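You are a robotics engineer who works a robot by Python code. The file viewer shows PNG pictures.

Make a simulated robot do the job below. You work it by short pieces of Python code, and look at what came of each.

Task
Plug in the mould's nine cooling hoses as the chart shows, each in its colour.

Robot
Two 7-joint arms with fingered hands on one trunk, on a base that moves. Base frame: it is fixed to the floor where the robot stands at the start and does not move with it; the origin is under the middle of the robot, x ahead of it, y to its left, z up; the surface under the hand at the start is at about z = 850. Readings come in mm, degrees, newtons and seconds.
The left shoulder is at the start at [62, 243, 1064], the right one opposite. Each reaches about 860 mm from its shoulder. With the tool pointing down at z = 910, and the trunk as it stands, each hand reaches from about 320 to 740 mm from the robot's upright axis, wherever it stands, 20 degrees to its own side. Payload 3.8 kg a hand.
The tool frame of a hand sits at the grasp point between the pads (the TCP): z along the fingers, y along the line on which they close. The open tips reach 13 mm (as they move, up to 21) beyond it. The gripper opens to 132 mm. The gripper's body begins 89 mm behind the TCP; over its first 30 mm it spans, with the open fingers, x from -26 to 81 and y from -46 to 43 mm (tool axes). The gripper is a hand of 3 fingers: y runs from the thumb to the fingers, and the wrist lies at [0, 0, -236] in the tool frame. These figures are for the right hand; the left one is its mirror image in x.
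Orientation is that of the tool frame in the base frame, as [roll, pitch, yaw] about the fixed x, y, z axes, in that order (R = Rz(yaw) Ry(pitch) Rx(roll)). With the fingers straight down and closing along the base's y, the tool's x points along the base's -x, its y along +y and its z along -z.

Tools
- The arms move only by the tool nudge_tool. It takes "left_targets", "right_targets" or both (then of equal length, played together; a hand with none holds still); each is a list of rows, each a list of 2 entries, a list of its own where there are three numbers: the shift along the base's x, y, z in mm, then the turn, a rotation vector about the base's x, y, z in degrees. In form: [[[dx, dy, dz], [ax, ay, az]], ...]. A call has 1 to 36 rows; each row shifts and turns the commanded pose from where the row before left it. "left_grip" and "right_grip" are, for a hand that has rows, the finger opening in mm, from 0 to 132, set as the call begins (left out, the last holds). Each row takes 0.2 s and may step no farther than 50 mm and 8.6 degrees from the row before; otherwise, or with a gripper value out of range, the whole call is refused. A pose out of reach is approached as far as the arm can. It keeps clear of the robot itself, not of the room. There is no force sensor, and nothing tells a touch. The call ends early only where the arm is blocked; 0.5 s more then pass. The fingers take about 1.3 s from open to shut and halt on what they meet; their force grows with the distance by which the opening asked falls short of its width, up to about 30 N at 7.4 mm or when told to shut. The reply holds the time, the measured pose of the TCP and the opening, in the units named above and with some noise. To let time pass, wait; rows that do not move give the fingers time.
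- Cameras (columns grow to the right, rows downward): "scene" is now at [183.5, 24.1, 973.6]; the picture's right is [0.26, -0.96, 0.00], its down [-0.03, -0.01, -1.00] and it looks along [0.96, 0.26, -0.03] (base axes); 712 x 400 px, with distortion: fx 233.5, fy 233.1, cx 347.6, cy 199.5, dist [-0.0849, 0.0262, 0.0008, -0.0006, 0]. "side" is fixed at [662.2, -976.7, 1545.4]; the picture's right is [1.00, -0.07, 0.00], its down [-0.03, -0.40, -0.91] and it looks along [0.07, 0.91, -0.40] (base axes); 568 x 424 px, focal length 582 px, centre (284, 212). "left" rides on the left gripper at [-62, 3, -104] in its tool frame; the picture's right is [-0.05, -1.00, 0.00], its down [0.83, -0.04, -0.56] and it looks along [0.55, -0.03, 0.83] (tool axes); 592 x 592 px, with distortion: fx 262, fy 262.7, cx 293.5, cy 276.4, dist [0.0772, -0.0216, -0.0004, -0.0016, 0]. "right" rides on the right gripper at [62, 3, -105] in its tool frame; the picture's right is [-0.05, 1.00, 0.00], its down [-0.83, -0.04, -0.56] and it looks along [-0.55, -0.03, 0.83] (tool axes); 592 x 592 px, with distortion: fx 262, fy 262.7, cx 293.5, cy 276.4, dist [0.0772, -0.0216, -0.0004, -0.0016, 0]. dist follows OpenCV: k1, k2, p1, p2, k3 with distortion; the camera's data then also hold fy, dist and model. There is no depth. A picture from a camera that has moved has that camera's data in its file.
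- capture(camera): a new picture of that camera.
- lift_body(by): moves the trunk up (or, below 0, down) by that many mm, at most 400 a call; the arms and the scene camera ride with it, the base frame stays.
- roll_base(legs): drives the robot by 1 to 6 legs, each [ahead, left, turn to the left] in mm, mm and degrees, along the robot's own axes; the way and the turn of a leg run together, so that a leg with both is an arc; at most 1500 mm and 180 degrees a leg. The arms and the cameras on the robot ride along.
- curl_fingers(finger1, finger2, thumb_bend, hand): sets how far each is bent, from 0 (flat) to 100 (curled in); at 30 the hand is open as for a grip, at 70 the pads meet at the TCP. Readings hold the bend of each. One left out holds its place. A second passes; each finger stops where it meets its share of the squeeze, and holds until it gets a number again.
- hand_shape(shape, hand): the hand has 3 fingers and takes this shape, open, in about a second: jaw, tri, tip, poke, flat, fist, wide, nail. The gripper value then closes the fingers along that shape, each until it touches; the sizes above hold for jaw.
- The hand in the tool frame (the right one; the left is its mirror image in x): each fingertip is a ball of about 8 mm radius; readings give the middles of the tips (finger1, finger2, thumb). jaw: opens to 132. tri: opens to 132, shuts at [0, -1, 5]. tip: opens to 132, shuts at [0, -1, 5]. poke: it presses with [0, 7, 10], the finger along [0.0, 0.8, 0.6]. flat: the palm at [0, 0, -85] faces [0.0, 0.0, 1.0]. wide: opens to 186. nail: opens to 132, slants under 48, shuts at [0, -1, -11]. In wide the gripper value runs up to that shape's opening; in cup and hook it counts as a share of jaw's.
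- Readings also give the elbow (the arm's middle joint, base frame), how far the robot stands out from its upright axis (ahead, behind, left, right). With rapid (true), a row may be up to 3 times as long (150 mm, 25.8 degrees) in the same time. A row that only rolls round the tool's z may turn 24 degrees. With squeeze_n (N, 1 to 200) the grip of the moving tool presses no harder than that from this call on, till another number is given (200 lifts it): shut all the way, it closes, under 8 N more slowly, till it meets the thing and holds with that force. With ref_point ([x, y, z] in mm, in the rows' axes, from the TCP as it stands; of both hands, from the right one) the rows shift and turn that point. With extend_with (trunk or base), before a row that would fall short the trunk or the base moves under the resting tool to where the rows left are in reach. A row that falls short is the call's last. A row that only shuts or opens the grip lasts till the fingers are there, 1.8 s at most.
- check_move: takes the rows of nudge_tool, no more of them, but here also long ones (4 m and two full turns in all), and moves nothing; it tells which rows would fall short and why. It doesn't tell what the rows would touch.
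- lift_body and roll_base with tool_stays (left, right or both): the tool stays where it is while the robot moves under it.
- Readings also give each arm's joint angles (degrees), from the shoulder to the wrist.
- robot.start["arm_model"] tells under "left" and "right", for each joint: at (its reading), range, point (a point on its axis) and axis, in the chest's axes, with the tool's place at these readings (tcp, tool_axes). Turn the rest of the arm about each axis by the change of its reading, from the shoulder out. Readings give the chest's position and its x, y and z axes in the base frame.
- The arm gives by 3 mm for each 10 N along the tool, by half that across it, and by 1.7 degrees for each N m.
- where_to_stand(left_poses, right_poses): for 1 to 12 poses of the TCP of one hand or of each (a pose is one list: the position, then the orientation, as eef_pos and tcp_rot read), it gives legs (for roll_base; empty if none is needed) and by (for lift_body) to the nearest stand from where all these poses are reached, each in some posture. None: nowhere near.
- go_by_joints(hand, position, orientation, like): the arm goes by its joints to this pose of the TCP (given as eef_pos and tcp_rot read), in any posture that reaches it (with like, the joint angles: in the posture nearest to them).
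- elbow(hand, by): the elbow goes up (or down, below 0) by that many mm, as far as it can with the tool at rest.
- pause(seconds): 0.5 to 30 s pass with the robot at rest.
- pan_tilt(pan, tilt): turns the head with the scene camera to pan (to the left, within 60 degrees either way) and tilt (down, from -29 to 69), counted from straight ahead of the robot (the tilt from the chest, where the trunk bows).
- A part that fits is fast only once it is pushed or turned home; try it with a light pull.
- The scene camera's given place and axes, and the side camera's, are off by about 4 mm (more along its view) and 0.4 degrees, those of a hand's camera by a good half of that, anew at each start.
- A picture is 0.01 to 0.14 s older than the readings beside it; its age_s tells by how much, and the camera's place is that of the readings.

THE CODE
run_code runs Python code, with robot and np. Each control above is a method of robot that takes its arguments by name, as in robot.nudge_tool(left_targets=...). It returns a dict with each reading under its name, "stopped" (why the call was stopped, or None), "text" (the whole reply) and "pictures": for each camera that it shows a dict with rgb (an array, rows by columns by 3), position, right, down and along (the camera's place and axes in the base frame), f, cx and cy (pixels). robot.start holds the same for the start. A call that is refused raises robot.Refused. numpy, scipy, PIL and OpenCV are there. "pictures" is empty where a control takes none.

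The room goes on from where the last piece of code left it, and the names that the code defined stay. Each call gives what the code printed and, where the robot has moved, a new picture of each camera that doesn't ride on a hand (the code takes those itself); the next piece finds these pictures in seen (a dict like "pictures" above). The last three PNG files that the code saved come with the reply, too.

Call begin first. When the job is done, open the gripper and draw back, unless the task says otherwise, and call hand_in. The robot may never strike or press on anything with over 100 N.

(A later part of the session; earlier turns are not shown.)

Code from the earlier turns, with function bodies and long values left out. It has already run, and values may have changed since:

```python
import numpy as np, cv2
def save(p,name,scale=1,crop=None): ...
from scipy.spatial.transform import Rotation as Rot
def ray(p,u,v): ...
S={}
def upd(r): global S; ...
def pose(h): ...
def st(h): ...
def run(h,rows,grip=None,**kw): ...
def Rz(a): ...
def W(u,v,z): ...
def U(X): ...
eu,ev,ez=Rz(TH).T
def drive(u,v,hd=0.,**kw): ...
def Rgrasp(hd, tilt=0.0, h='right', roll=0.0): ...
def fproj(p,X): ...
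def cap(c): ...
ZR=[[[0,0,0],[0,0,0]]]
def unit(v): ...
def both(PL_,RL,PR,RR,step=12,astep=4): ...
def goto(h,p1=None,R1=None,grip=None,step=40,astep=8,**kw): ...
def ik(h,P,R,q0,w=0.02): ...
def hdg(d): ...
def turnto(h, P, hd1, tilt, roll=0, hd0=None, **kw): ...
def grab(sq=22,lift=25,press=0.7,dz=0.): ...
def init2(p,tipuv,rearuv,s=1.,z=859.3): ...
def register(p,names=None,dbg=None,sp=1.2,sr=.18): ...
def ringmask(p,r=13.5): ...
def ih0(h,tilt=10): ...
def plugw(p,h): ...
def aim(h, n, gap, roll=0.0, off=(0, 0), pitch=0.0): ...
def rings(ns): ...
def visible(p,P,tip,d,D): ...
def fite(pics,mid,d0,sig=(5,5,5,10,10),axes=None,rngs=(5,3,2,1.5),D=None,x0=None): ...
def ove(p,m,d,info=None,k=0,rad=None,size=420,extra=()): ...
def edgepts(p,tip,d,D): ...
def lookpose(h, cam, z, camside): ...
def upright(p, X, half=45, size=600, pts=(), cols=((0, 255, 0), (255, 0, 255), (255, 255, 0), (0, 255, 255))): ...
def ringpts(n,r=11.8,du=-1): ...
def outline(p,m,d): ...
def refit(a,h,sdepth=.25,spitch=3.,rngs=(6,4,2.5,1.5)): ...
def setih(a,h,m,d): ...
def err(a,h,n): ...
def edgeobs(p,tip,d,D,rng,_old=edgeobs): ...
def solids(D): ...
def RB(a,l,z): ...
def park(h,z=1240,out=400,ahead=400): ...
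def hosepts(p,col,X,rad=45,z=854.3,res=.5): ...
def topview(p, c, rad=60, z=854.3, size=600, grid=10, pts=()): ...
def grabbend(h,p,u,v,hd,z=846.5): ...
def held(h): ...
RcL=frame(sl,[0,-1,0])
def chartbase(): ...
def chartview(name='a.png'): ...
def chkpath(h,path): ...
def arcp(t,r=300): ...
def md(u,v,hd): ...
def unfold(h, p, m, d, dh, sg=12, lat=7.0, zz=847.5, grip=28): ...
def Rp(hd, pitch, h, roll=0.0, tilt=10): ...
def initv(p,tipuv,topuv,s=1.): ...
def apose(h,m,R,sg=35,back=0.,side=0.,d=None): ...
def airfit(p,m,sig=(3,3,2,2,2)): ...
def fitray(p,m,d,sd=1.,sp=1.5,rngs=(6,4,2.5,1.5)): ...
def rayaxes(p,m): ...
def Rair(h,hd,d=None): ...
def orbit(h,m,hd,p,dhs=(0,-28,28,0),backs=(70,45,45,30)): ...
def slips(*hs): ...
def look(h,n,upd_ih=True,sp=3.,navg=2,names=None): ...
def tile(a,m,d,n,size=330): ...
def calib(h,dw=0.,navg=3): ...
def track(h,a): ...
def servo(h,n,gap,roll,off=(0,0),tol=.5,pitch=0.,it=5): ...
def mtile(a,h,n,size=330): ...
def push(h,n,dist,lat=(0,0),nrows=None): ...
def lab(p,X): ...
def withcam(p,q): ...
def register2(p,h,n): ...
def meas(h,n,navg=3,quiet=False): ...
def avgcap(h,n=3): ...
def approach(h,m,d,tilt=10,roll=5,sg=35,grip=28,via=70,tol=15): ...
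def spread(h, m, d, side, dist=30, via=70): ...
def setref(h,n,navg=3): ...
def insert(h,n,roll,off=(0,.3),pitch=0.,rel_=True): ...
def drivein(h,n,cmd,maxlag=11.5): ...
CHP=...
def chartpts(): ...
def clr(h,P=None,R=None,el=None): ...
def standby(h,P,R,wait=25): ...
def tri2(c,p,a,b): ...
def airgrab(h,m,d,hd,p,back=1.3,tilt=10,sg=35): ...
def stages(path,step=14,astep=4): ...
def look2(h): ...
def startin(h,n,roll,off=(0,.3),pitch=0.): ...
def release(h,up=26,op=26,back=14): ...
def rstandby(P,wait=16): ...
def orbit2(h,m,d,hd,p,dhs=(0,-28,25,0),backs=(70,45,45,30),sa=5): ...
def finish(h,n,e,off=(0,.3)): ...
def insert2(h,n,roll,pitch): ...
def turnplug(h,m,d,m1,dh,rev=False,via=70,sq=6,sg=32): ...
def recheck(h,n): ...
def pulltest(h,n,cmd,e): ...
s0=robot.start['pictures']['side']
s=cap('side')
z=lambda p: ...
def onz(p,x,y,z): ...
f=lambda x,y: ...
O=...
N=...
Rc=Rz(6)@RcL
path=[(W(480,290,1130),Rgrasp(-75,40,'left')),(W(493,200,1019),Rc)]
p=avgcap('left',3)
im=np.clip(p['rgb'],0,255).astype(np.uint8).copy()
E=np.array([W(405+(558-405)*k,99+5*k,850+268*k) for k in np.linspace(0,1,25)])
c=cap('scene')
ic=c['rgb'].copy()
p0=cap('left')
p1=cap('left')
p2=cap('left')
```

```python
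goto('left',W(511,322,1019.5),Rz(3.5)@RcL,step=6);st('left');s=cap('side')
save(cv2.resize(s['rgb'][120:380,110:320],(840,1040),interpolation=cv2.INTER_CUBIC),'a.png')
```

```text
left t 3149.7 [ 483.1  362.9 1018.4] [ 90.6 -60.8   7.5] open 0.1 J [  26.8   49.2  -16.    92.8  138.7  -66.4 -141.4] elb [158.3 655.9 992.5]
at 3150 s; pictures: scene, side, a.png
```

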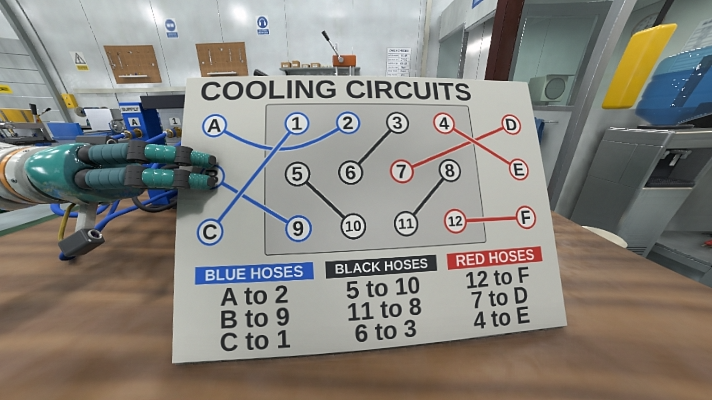

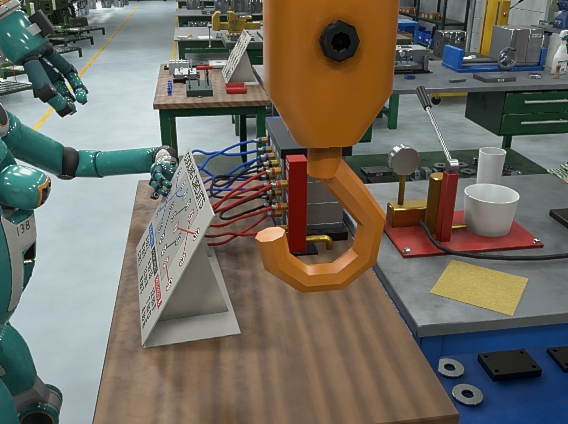

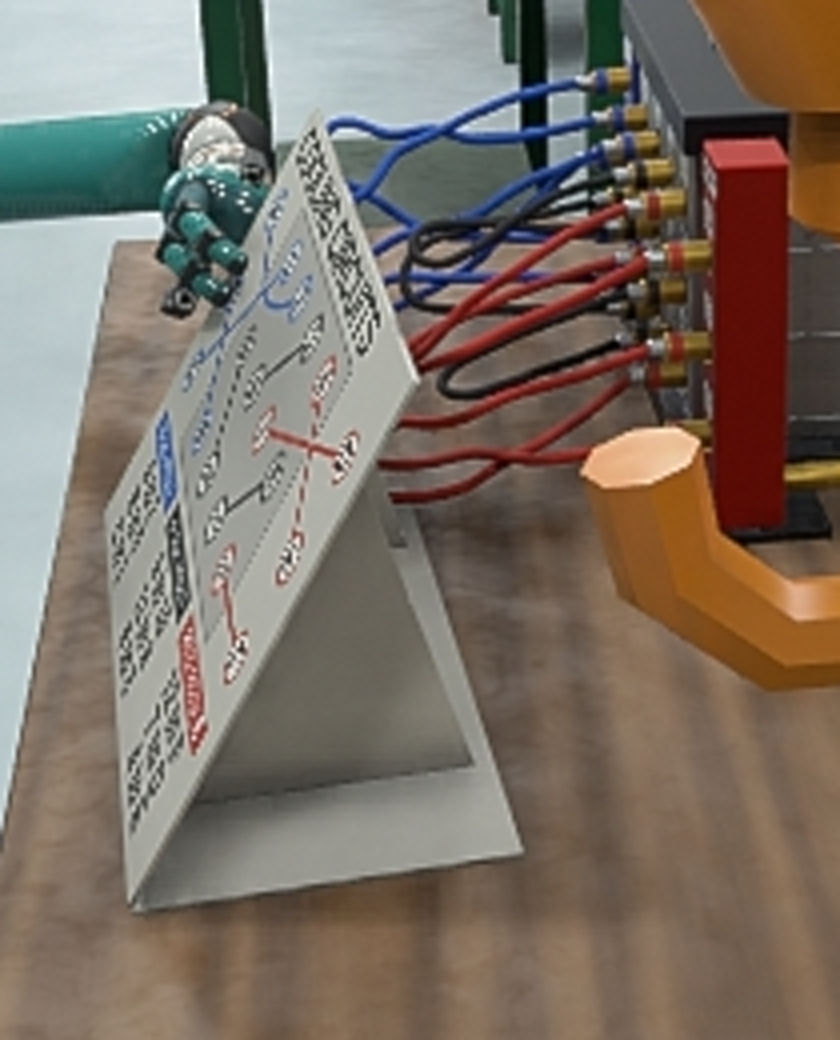

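```python
goto('left',W(512,410,1019.5),Rz(3.5)@RcL,step=5);st('left');upd(robot.pause(seconds=1));s=cap('side')
save(np.hstack([z(s0),z(s)]),'a.png')
```

```text
left t 3153.7 [ 476.9  450.7 1019.7] [ 89.8 -60.8   8.1] open 0.1 J [  24.5   49.6   -5.    82.1  139.1  -82.5 -142.5] elb [145.5 660.8 994.2]
at 3155 s; pictures: scene, side, a.png
```

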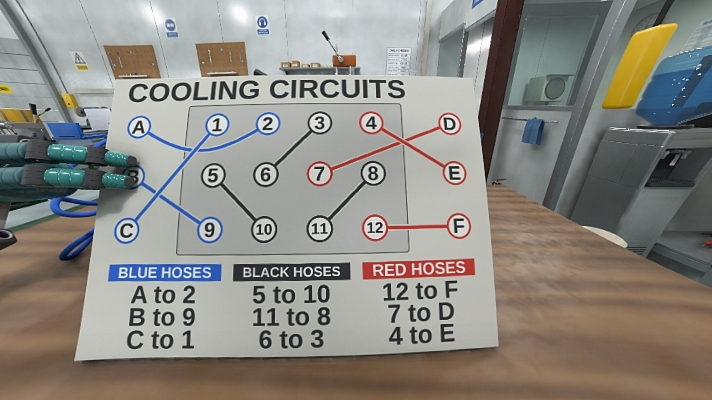

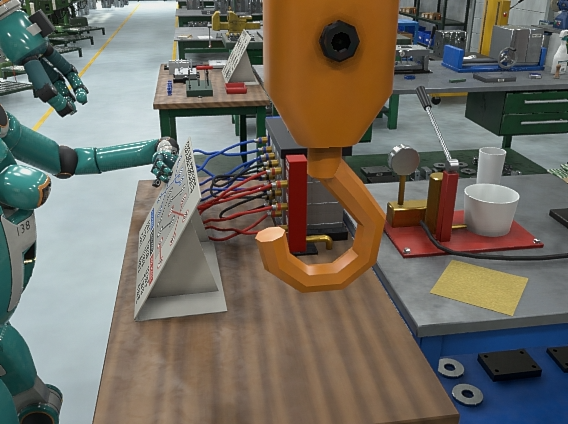

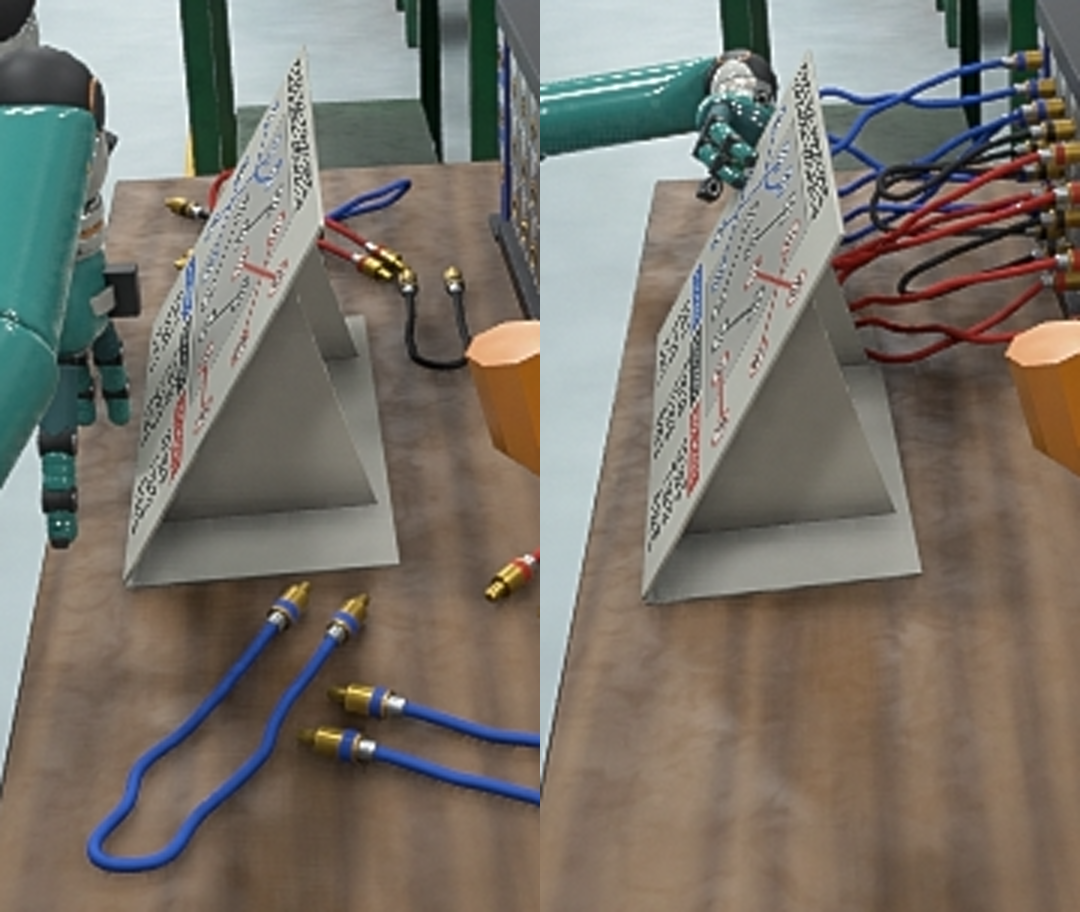

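```python
N=dict(TL=onz(s,*f(807-540,50),1118),TR=onz(s,*f(840-540,236),1118),FR=onz(s,*f(644-540,603),850),BR=onz(s,*f(920-540,574),851))
for k in N: print(k,(N[k]-O[k]).round(1))
goto('left',W(516,417,1019.5),Rz(3)@RcL,step=3);print(U(pose('left')[0]))
run('left',ZR,grip=42);upd(robot.pause(seconds=1))
goto('left',W(505,480,1030),Rz(3)@RcL,step=10);st('left')
goto('left',W(430,490,1150),Rz(3)@RcL,step=20);st('left')
s=cap('side');save(np.hstack([z(s0),z(s)]),'a.png')
```

```text
TL [-31.7  -7.3   0. ]
TR [-15.  -11.3   0. ]
FR [-13.7 -18.9   0. ]
BR [-14.3 -10.7   0. ]
[ 515.28  417.98 1018.1 ]
left t 3159.9 [ 462.8  520.1 1032.8] [ 90.  -60.3   7.9] open 43.3 J [  24.7   52.6    1.    73.4  140.6  -93.3 -142.5] elb [ 143.7  672.2 1010.3]
left t 3162.4 [ 389.2  523.7 1148.6] [ 90.  -60.8   7.6] open 43.3 J [  14.8   58.3   19.4   94.5  146.9  -89.7 -124. ] elb [  87.5  698.4 1029.3]
at 3162 s; pictures: scene, side, a.png
```

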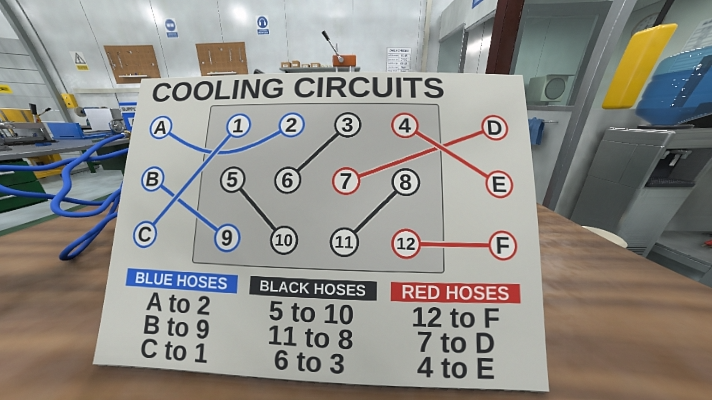

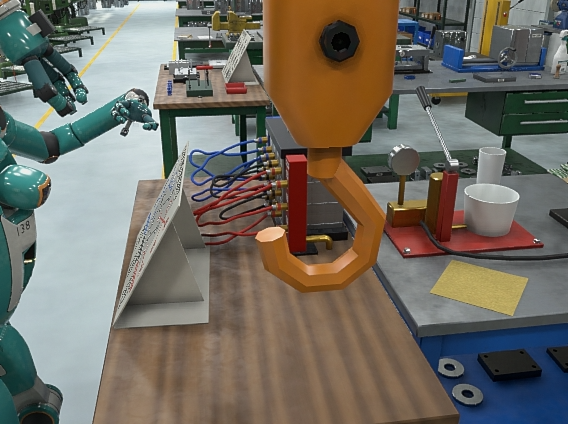

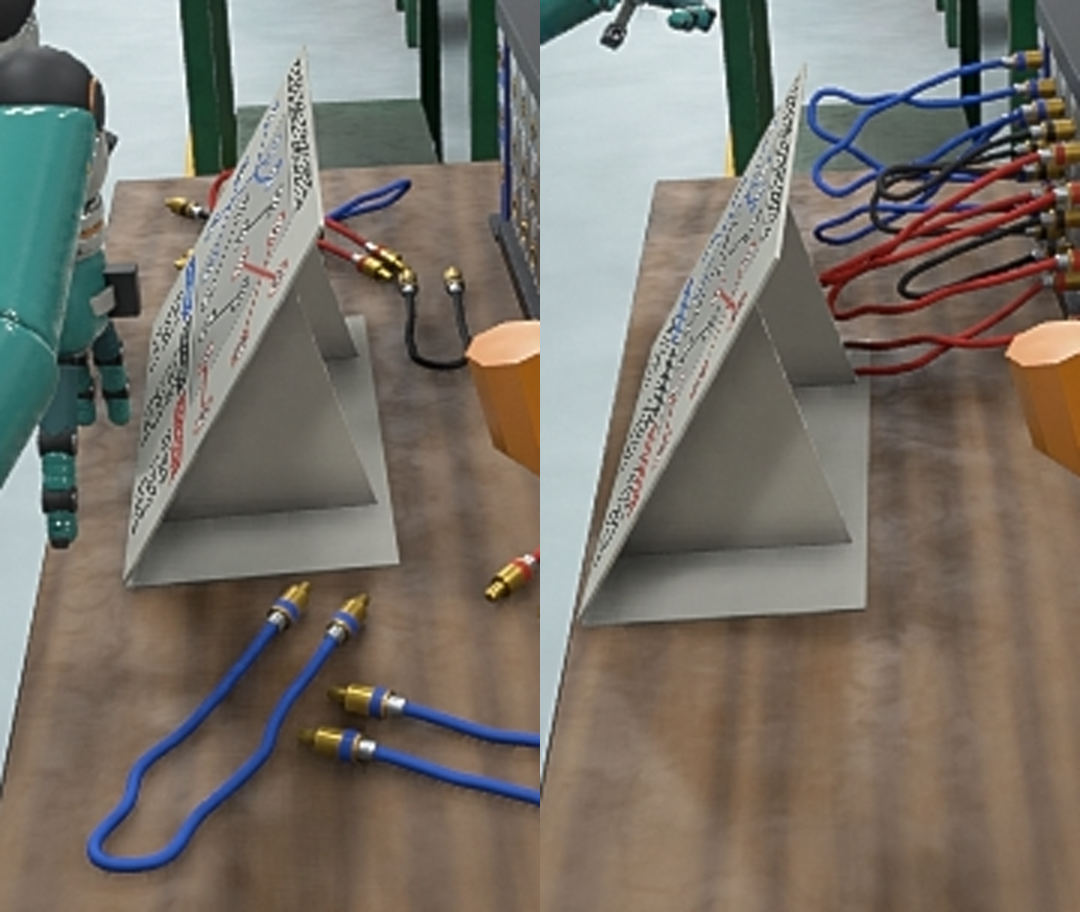

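```python
N=dict(TL=onz(s,*f(805-540,62),1118),TR=onz(s,*f(778-540,259),1118),FR=onz(s,*f(580-540,625),850),BR=onz(s,*f(866-540,609),851))
for k in N: print(k,N[k],(N[k]-O[k]).round(1))
def setchart(TL,TR):
    TL=np.array(TL,float);TR=np.array(TR,float);a=unit(TL-TR);n=np.array([a[1],-a[0],0])
    CHP.update(TL=TL,TR=TR,FL=TL-151*n-268*ez,FR=TR-151*n-268*ez,BL=TL+41*n-268*ez,BR=TR+41*n-268*ez)
setchart(N['TL'],N['TR']);print({k:v.round() for k,v in CHP.items()})
path=[(W(440,500,1230),Rgrasp(-80,45,'left')),(W(590,440,1220),Rgrasp(-90,5,'left'))];print(chkpath('left',path)[:60])
for P,R in path: goto('left',P,R,step=25,astep=6,grip=110);print(clr('left'))
st('left');p=cap('left');print(U(p['position']));save(np.hstack([p['rgb'],topview(p,(620,350),170,854,592,40)]),'a.png')
```

```text
TL [ 562.   407.6 1118. ] [-33.7 -42.8   0. ]
TR [ 542.5  -13.7 1118. ] [-53.9 -42.9   0. ]
FR [390.5   4.6 850. ] [-54.6 -38.8   0. ]
BR [583.   -8.2 851. ] [-53.9 -48.    0. ]
{'FL': array([411., 415., 850.]), 'FR': array([392.,  -7., 850.]), 'TL': array([ 562.,  408., 1118.]), 'TR': array([ 542.,  -14., 1118.]), 'BL': array([603., 406., 850.]), 'BR': array([583., -16., 850.])}
every row is in reach
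left fingertips at the last pose, as n
{'fore': 354, 'hand': 156, 'cam': 272}
{'fore': 251, 'hand': 82, 'cam': 212}
left t 3167.2 [ 551.2  486.9 1223. ] [179.6  -4.5 -85.2] open 107.0 J [ 105.8   58.5  -60.2   62.3  101.4 -115.8 -147.3] elb [ 302.3  594.2 1316.6]
[ 585.47  511.34 1326.64]
at 3167 s; pictures: scene, side, a.png
```

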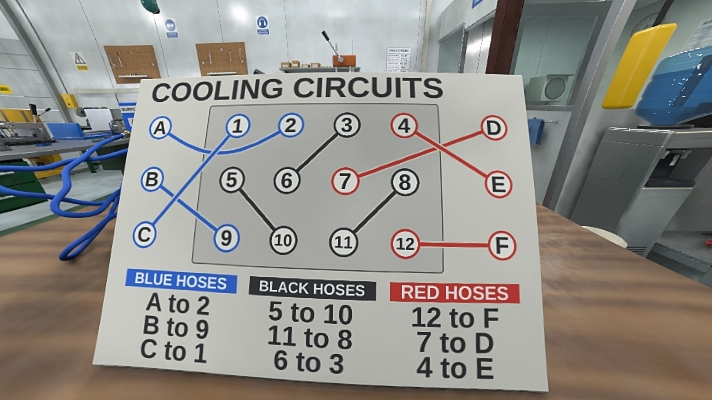

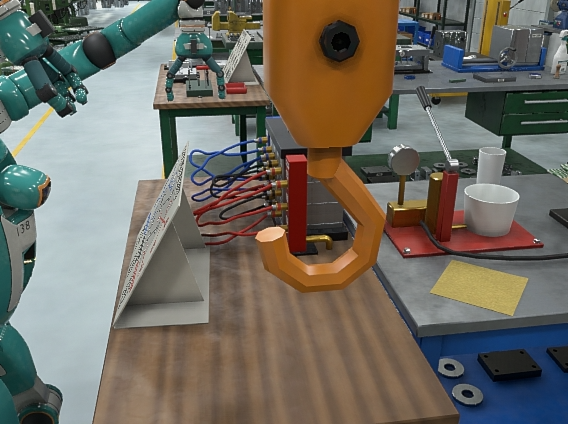

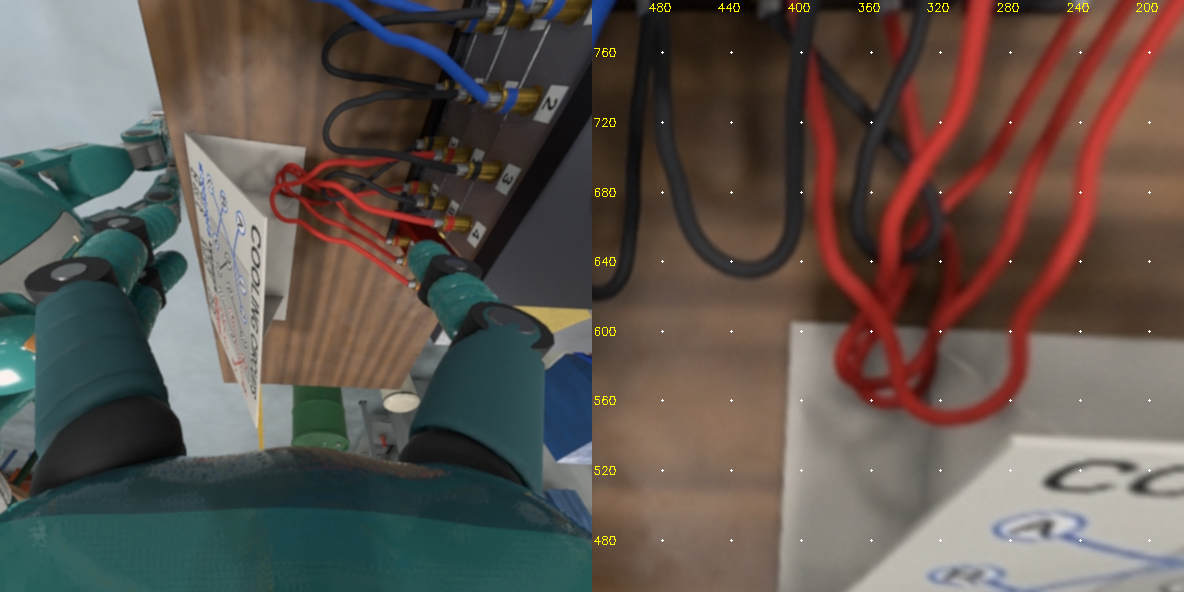

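```python
Rc=Rz(-2.7)@RcL
path=[(W(460,500,1200),Rgrasp(-88,45,'left')),(W(460,490,1110),Rc),(W(508,465,1021),Rc)];print(chkpath('left',path)[:60])
run('left',ZR,grip=46)
for P,R in path: goto('left',P,R,step=22,astep=6);st('left')
p=avgcap('left',3);im=np.clip(p['rgb'],0,255).astype(np.uint8).copy()
E=np.array([W(*(CHP['FL']+(CHP['TL']-CHP['FL'])*k)) for k in np.linspace(0,1,25)])
for x,y in fproj(p,E): cv2.circle(im,(int(round(x)),int(round(y))),1,(255,0,255),-1)
save(im,'a.png')
```

```text
every row is in reach
left fingertips at the last pose, as n
left t 3170.8 [ 418.4  535.6 1198.8] [-179.6  -45.1  -84.1] open 45.2 J [  71.4   98.2  -46.    91.   146.5  -89.9 -157.2] elb [ 117.4  723.3 1277.1]
left t 3173.5 [ 420.7  527.5 1109. ] [ 89.7 -60.6   1.8] open 45.2 J [  25.3   73.2  -13.    81.2  164.2  -90.5 -147.8] elb [ 113.7  723.1 1098.3]
left t 3175.6 [ 465.2  504.  1019.7] [ 90.7 -60.6   1.6] open 45.2 J [  30.2   53.6   -7.8   68.6  143.5  -96.7 -147.1] elb [ 167.1  667.1 1020.9]
at 3177 s; pictures: scene, side, a.png
```

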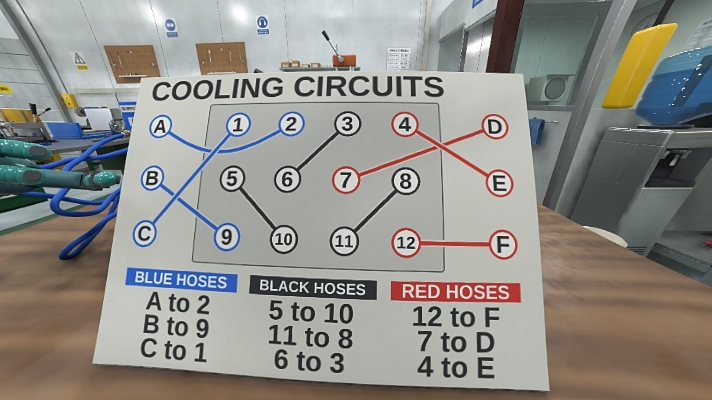

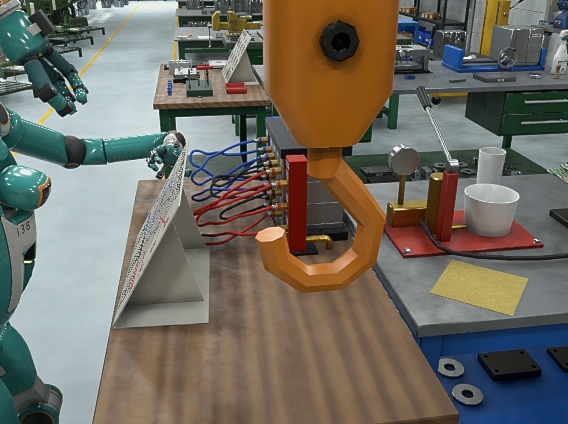

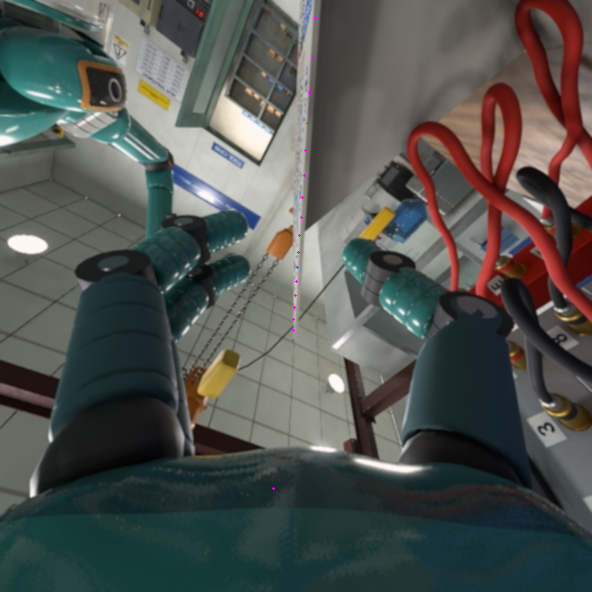

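```python
goto('left',W(506.5,386,1019),Rc,step=12);run('left',ZR,grip=0,squeeze_n=25);upd(robot.pause(seconds=1.5));print(S['left_opening']);t=[]
zz=lambda p:cv2.resize(p['rgb'][130:340,100:290],(570,630),interpolation=cv2.INTER_CUBIC)
goto('left',W(488,398,1019.5),Rz(1)@RcL,step=4);upd(robot.pause(seconds=1));t.append(zz(cap('side')))
goto('left',W(472,410,1019.5),Rz(4)@RcL,step=4);upd(robot.pause(seconds=1.5));t.append(zz(cap('side')));st('left')
save(np.hstack(t),'a.png');save(cap('left')['rgb'],'b.png')
```

```text
0.1
left t 3187.5 [ 436.6  446.3 1021.7] [ 90.3 -60.3   8.3] open 0.1 J [  16.3   49.8    0.2   92.   138.2  -80.3 -139.3] elb [106.7 664.7 984.1]
at 3188 s; pictures: scene, side, a.png, b.png
```

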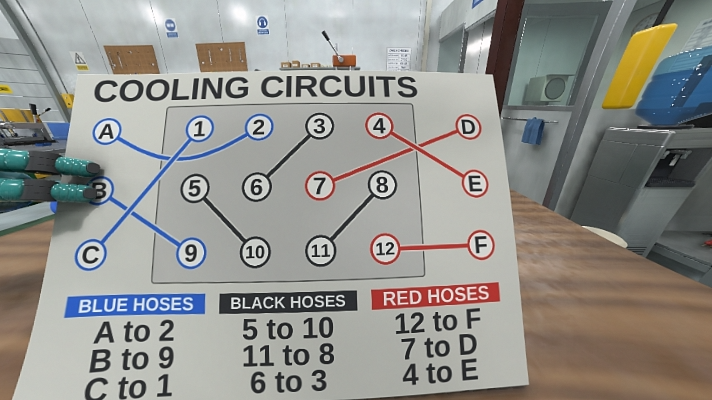

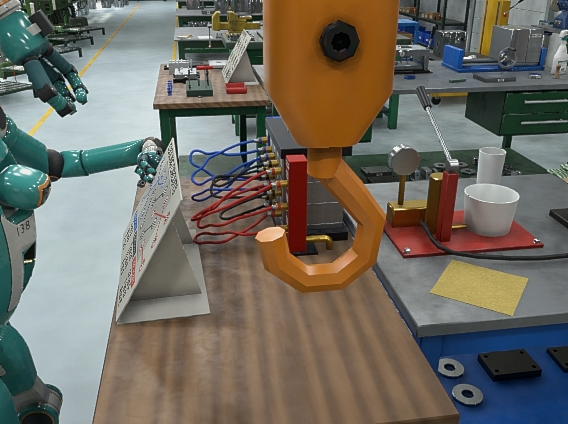

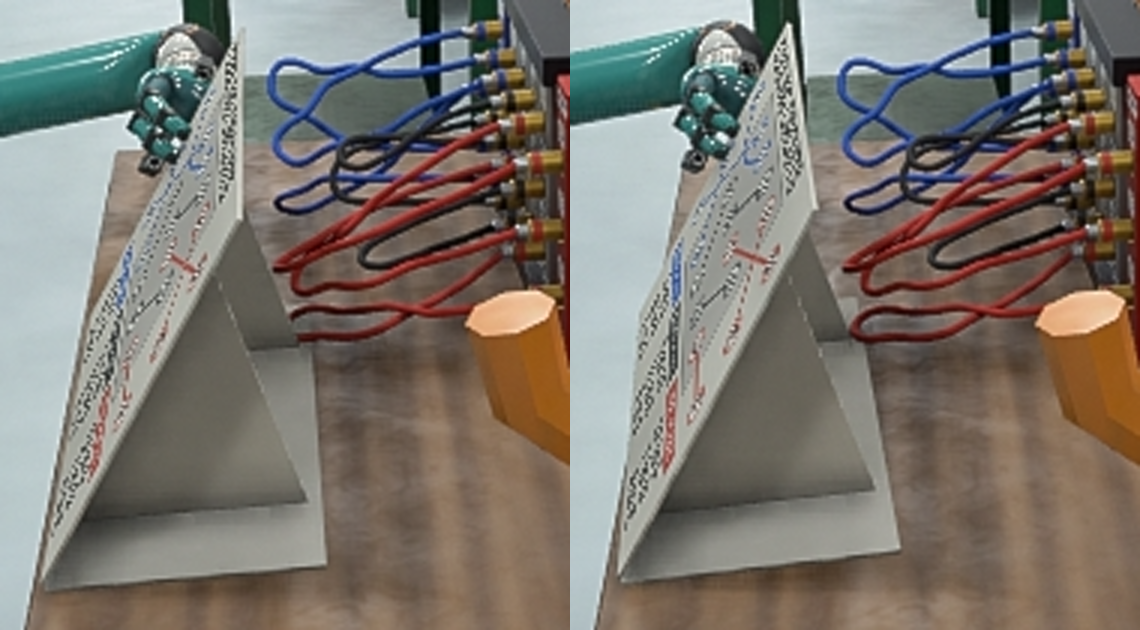

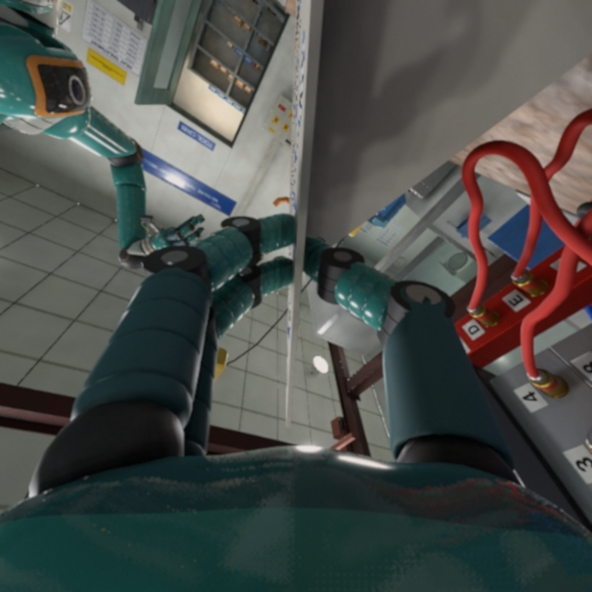

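```python
goto('left',W(468,446,1019.5),Rz(4)@RcL,step=4);upd(robot.pause(seconds=1.5));st('left')
ss=[cap('side') for _ in range(5)];s=dict(ss[0]);s['rgb']=np.mean([a['rgb'] for a in ss],0).astype(np.uint8)
save(np.hstack([zz(s),topview(s,(600,340),150,854,630,20)]),'a.png')
```

```text
left t 3191.4 [ 428.8  483.3 1020.9] [ 89.8 -60.7   8.9] open 0.1 J [  15.3   52.     2.5   87.3  140.9  -85.3 -142. ] elb [ 99.  672.  993.1]
at 3191 s; pictures: scene, side, a.png
```

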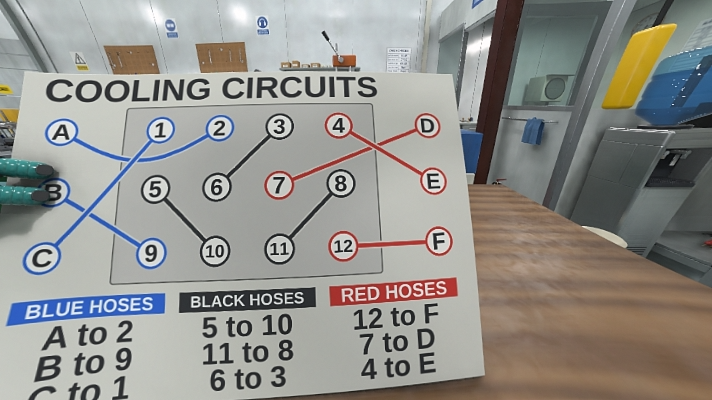

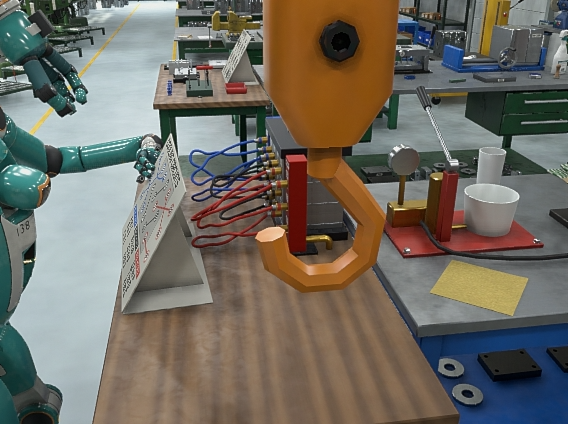

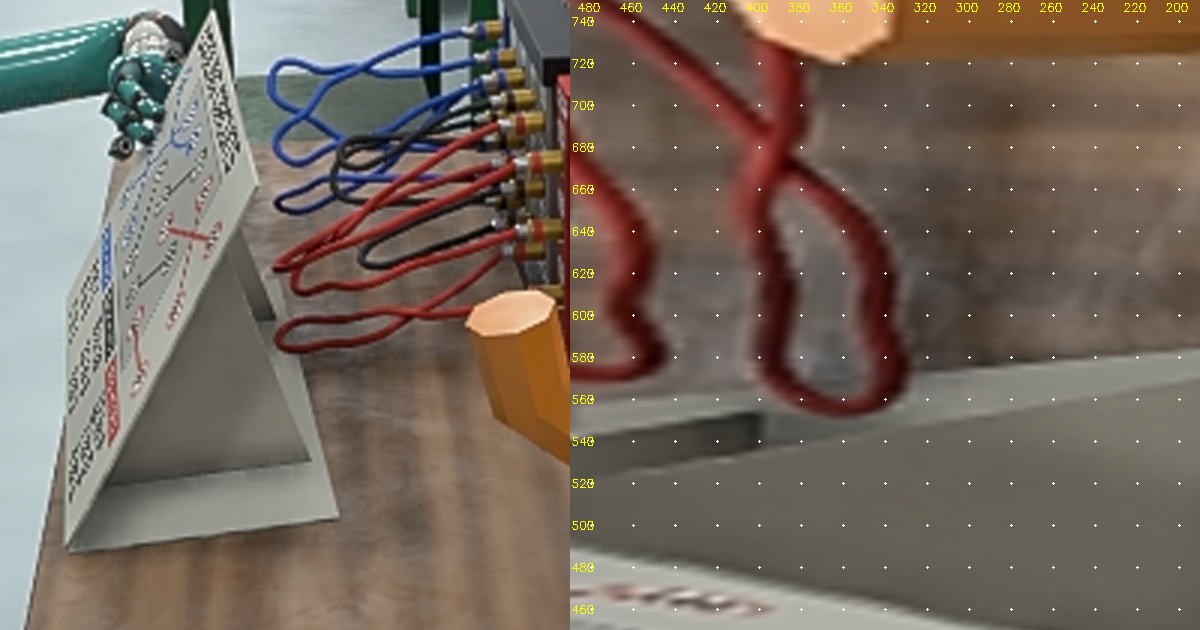

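```python
setchart([523,472,1118],[570,54,1118])
R=Rgrasp(90,0,'right',-25);P=W(630,150,1230);print(U(P-236*R[:,2]).round(),chkpath('right',[(W(520,0,1300),Rgrasp(40,15,'right')),(P,R)])[:80])
if U(P-236*R[:,2])[0]<600:
    goto('right',W(520,0,1300),Rgrasp(40,15,'right'),step=30,grip=120);goto('right',P,R,step=25);print(clr('right'));st('right');st('left')
    p=avgcap('right',3);p['rgb']=np.clip(p['rgb'],0,255).astype(np.uint8);print(U(p['position']));save(np.hstack([p['rgb'],topview(p,(600,340),150,854,592,20)]),'a.png')
```

```text
[ 530.  150. 1444.] every row is in reach
right fingertips at the last pose, as now bent (base frame
!! SHORT right 8.5 0.3 [119.8, 65.1, -64.5, 85.1, 114.9, -105.0, -74.6]
{'fore': 253, 'hand': 94, 'cam': 186}
right t 3195.5 [ 617.6  200.  1230.9] [-154.3   -0.1  -85.5] open 119.4 J [ 118.8   36.8  -72.1   70.8   89.8  -93.2 -119.6] elb [ 387.7  -60.2 1355.6]
left t 3195.5 [ 428.9  483.9 1020.8] [ 89.3 -60.8   9.4] open 0.1 J [  15.2   51.9    2.7   87.4  141.   -85.3 -142.2] elb [100.7 671.9 991.3]
[ 587.65   87.92 1321.57]
at 3196 s; pictures: scene, side, a.png
```

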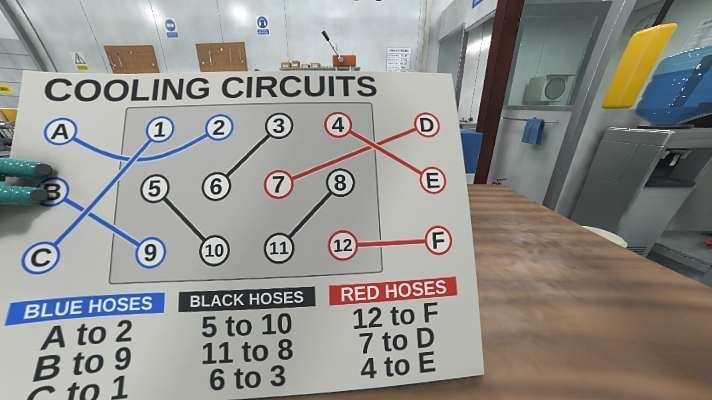

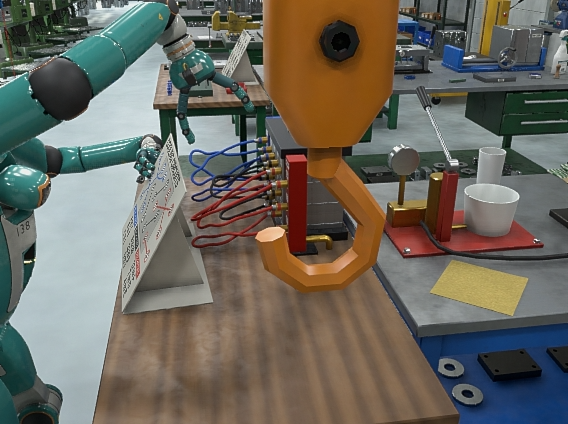

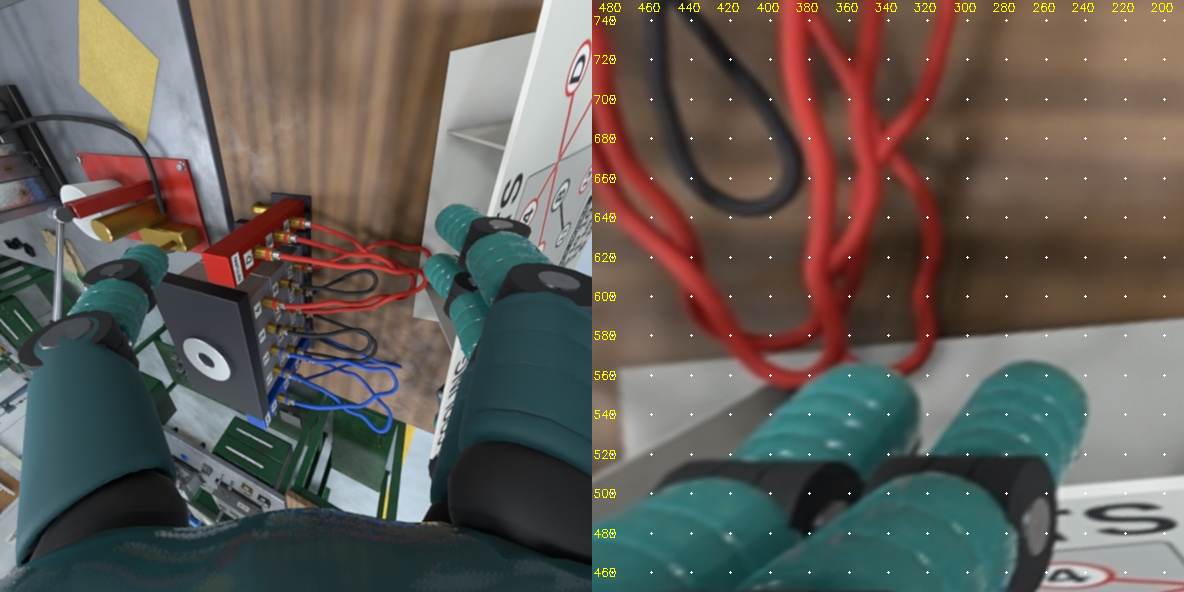

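```python
goto('left',W(522,441,1019.5),Rz(-4)@RcL,step=4);upd(robot.pause(seconds=1));st('left')
goto('right',W(640,150,1230),Rgrasp(90,0,'right',-12),step=25)
p=avgcap('right',3);p['rgb']=np.clip(p['rgb'],0,255).astype(np.uint8);s=cap('side');c=cap('scene')
save(np.hstack([p['rgb'],topview(p,(600,340),150,854,592,20)]),'a.png');save(np.hstack([z(s0),z(s)]),'b.png')
```

```text
left t 3200.7 [ 482.3  483.8 1021.2] [ 90.1 -60.8   0.6] open 0.1 J [  33.6   48.1   -5.2   66.1  137.8  -98.7 -144.8] elb [ 190.7  651.1 1008.7]
at 3202 s; pictures: scene, side, a.png, b.png
```

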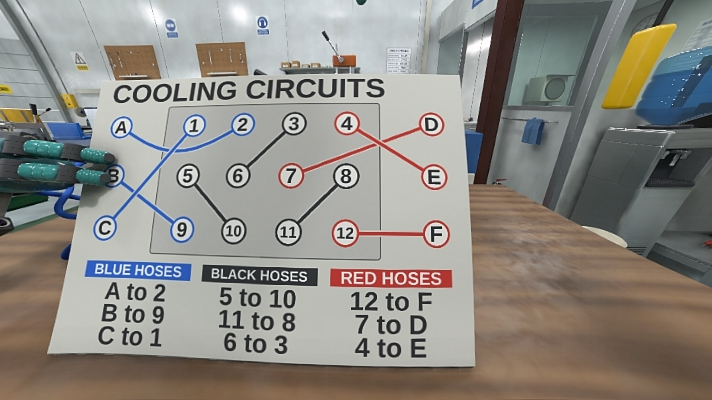

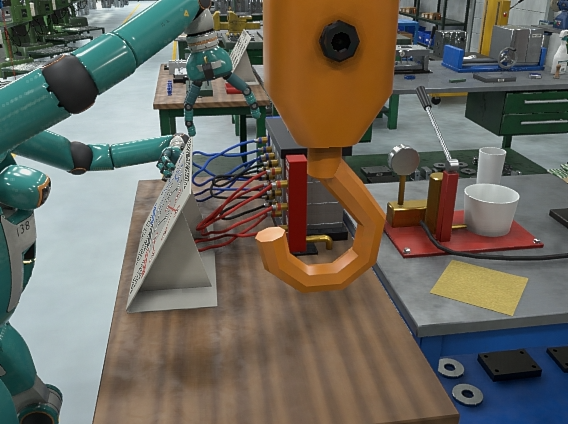

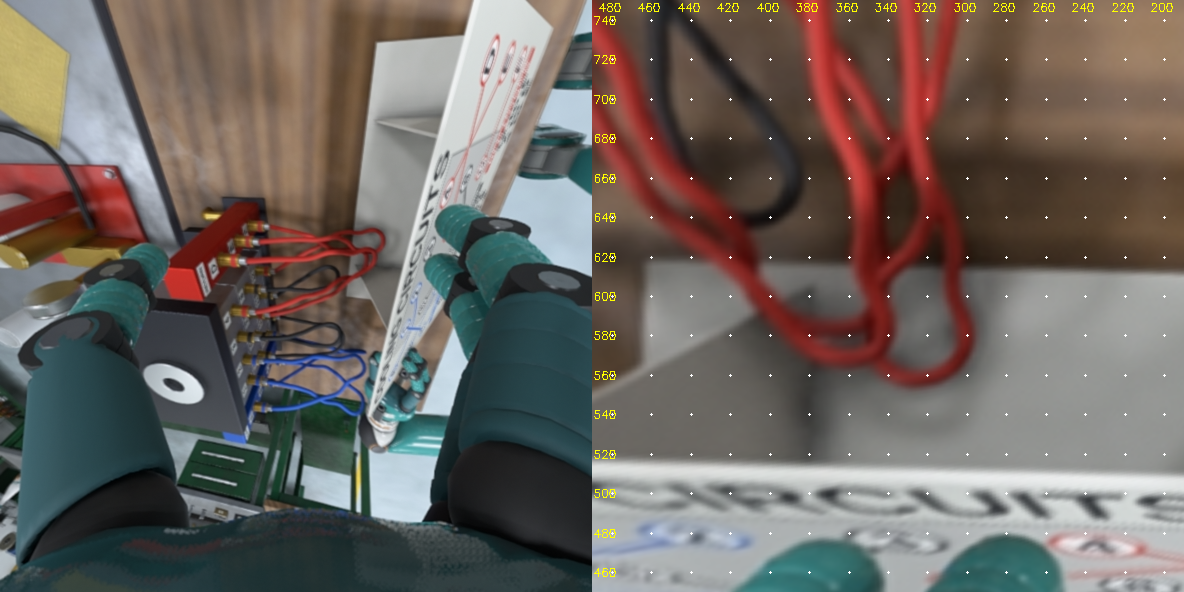

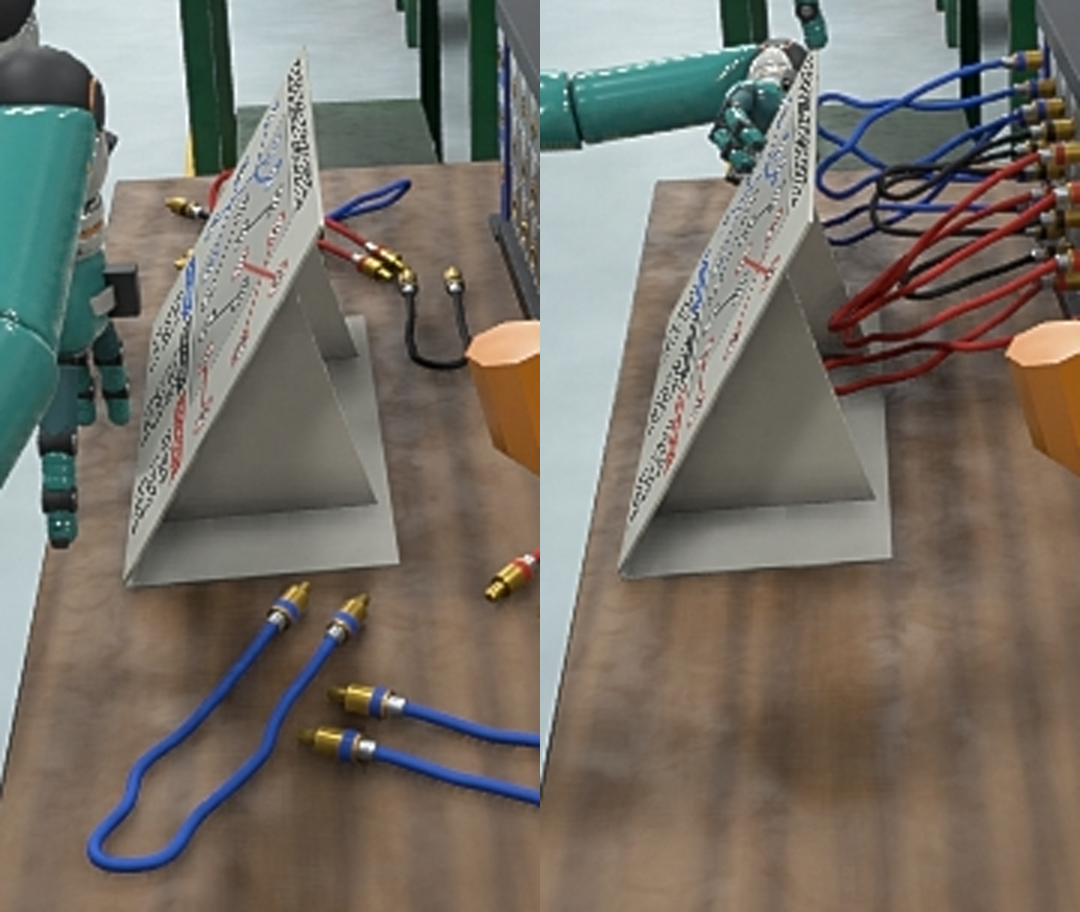

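```python
def chartpose(s,ref=None):
    # track the chart's right end in the side camera against an earlier picture
    g=lambda p:cv2.cvtColor(p['rgb'],cv2.COLOR_RGB2GRAY).astype(np.float32)
    out=[]
    for (x0,y0,x1,y1) in ((120,285,150,320),(200,285,232,318),(160,165,200,205)):
        r=cv2.matchTemplate(g(s)[y0-25:y1+25,x0-25:x1+25],g(ref)[y0:y1,x0:x1],cv2.TM_CCOEFF_NORMED);_,mx,_,l=cv2.minMaxLoc(r);out.append((l[0]-25,l[1]-25,round(mx,2)))
    return out
sA=s;run('left',ZR,grip=24)
for k in range(3): upd(robot.pause(seconds=4));s=cap('side');print(chartpose(s,sA))
save(np.hstack([z(sA),z(s)]),'b.png');save(cap('left')['rgb'],'a.png')
```

```text
[(0, 0, 1.0), (0, 0, 1.0), (0, 0, 0.9)]
[(0, 0, 1.0), (0, 0, 1.0), (0, 0, 0.89)]
[(0, 0, 1.0), (0, 0, 1.0), (0, 0, 0.89)]
at 3216 s; pictures: scene, side, b.png, a.png
```

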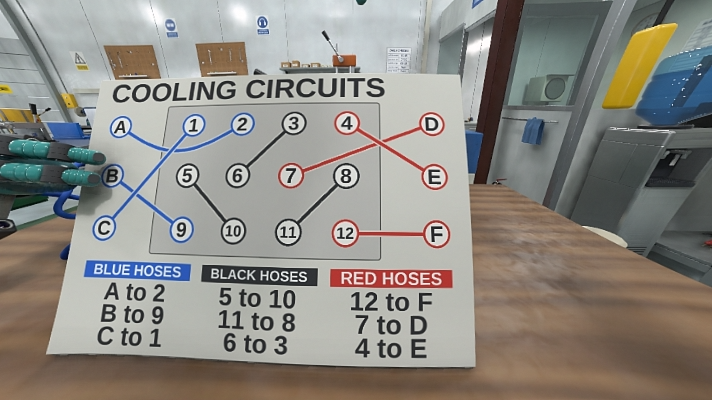

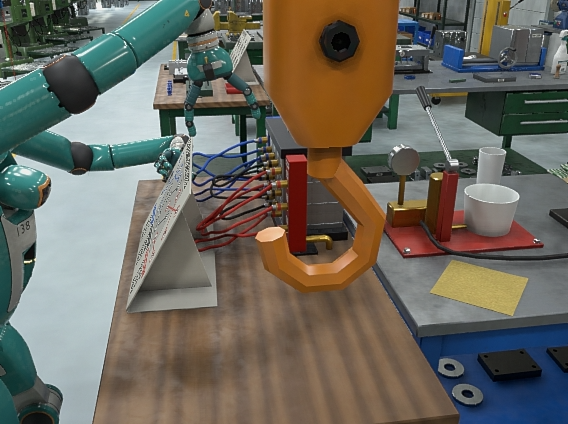

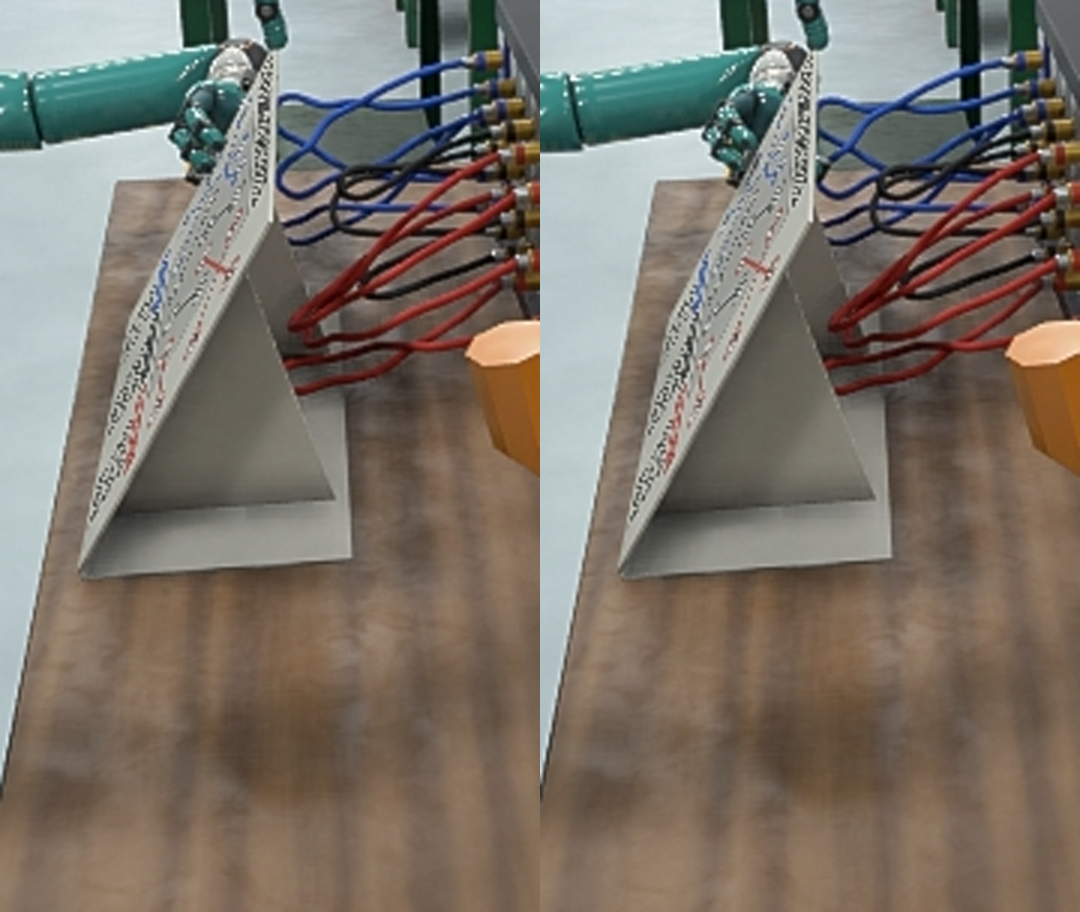

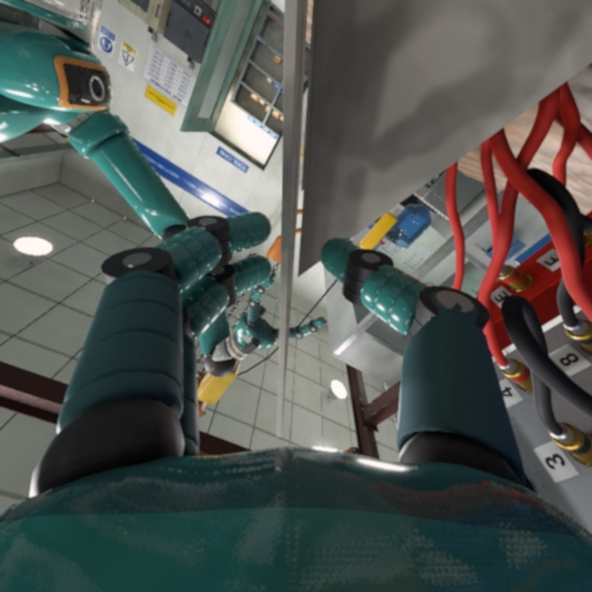

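```python
P,R=pose('left');goto('left',P+45*ev+1*eu,R,step=8,grip=30)
goto('left',W(480,510,1050),Rz(-1)@RcL,step=12);goto('left',W(430,510,1150),Rz(0)@RcL,step=20)
goto('left',W(400,520,1260),Rgrasp(-80,45,'left'),step=25,astep=6)
goto('right',W(540,60,1320),Rgrasp(45,15,'right'),step=30,grip=60)
both(RB(330,340,1300),Rgrasp(0,30,'left'),RB(330,-340,1300),Rgrasp(0,30,'right'),step=30,astep=6)
upd(robot.pause(seconds=30));s=cap('side');print(chartpose(s,sA))
N=dict(TL=onz(s,*f(275,47),1118),TR=onz(s,*f(273,219),1118),FR=onz(s,*f(80,579),850),BR=onz(s,*f(351,558),851))
for k in N: print(k,N[k],(N[k]-O[k]).round(1))
setchart(N['TL'],N['TR']);save(np.hstack([z(s0),z(s)]),'b.png')
```

```text
[(0, 0, 0.99), (0, 0, 1.0), (0, 0, 0.77)]
TL [ 570.9  451.2 1118. ] [-24.8   0.8   0. ]
TR [ 564.7   50.  1118. ] [-31.7  20.8   0. ]
FR [412.4  57.4 850. ] [-32.7  14.    0. ]
BR [603.3  53.  851. ] [-33.6  13.2   0. ]
at 3260 s; pictures: scene, side, b.png
```

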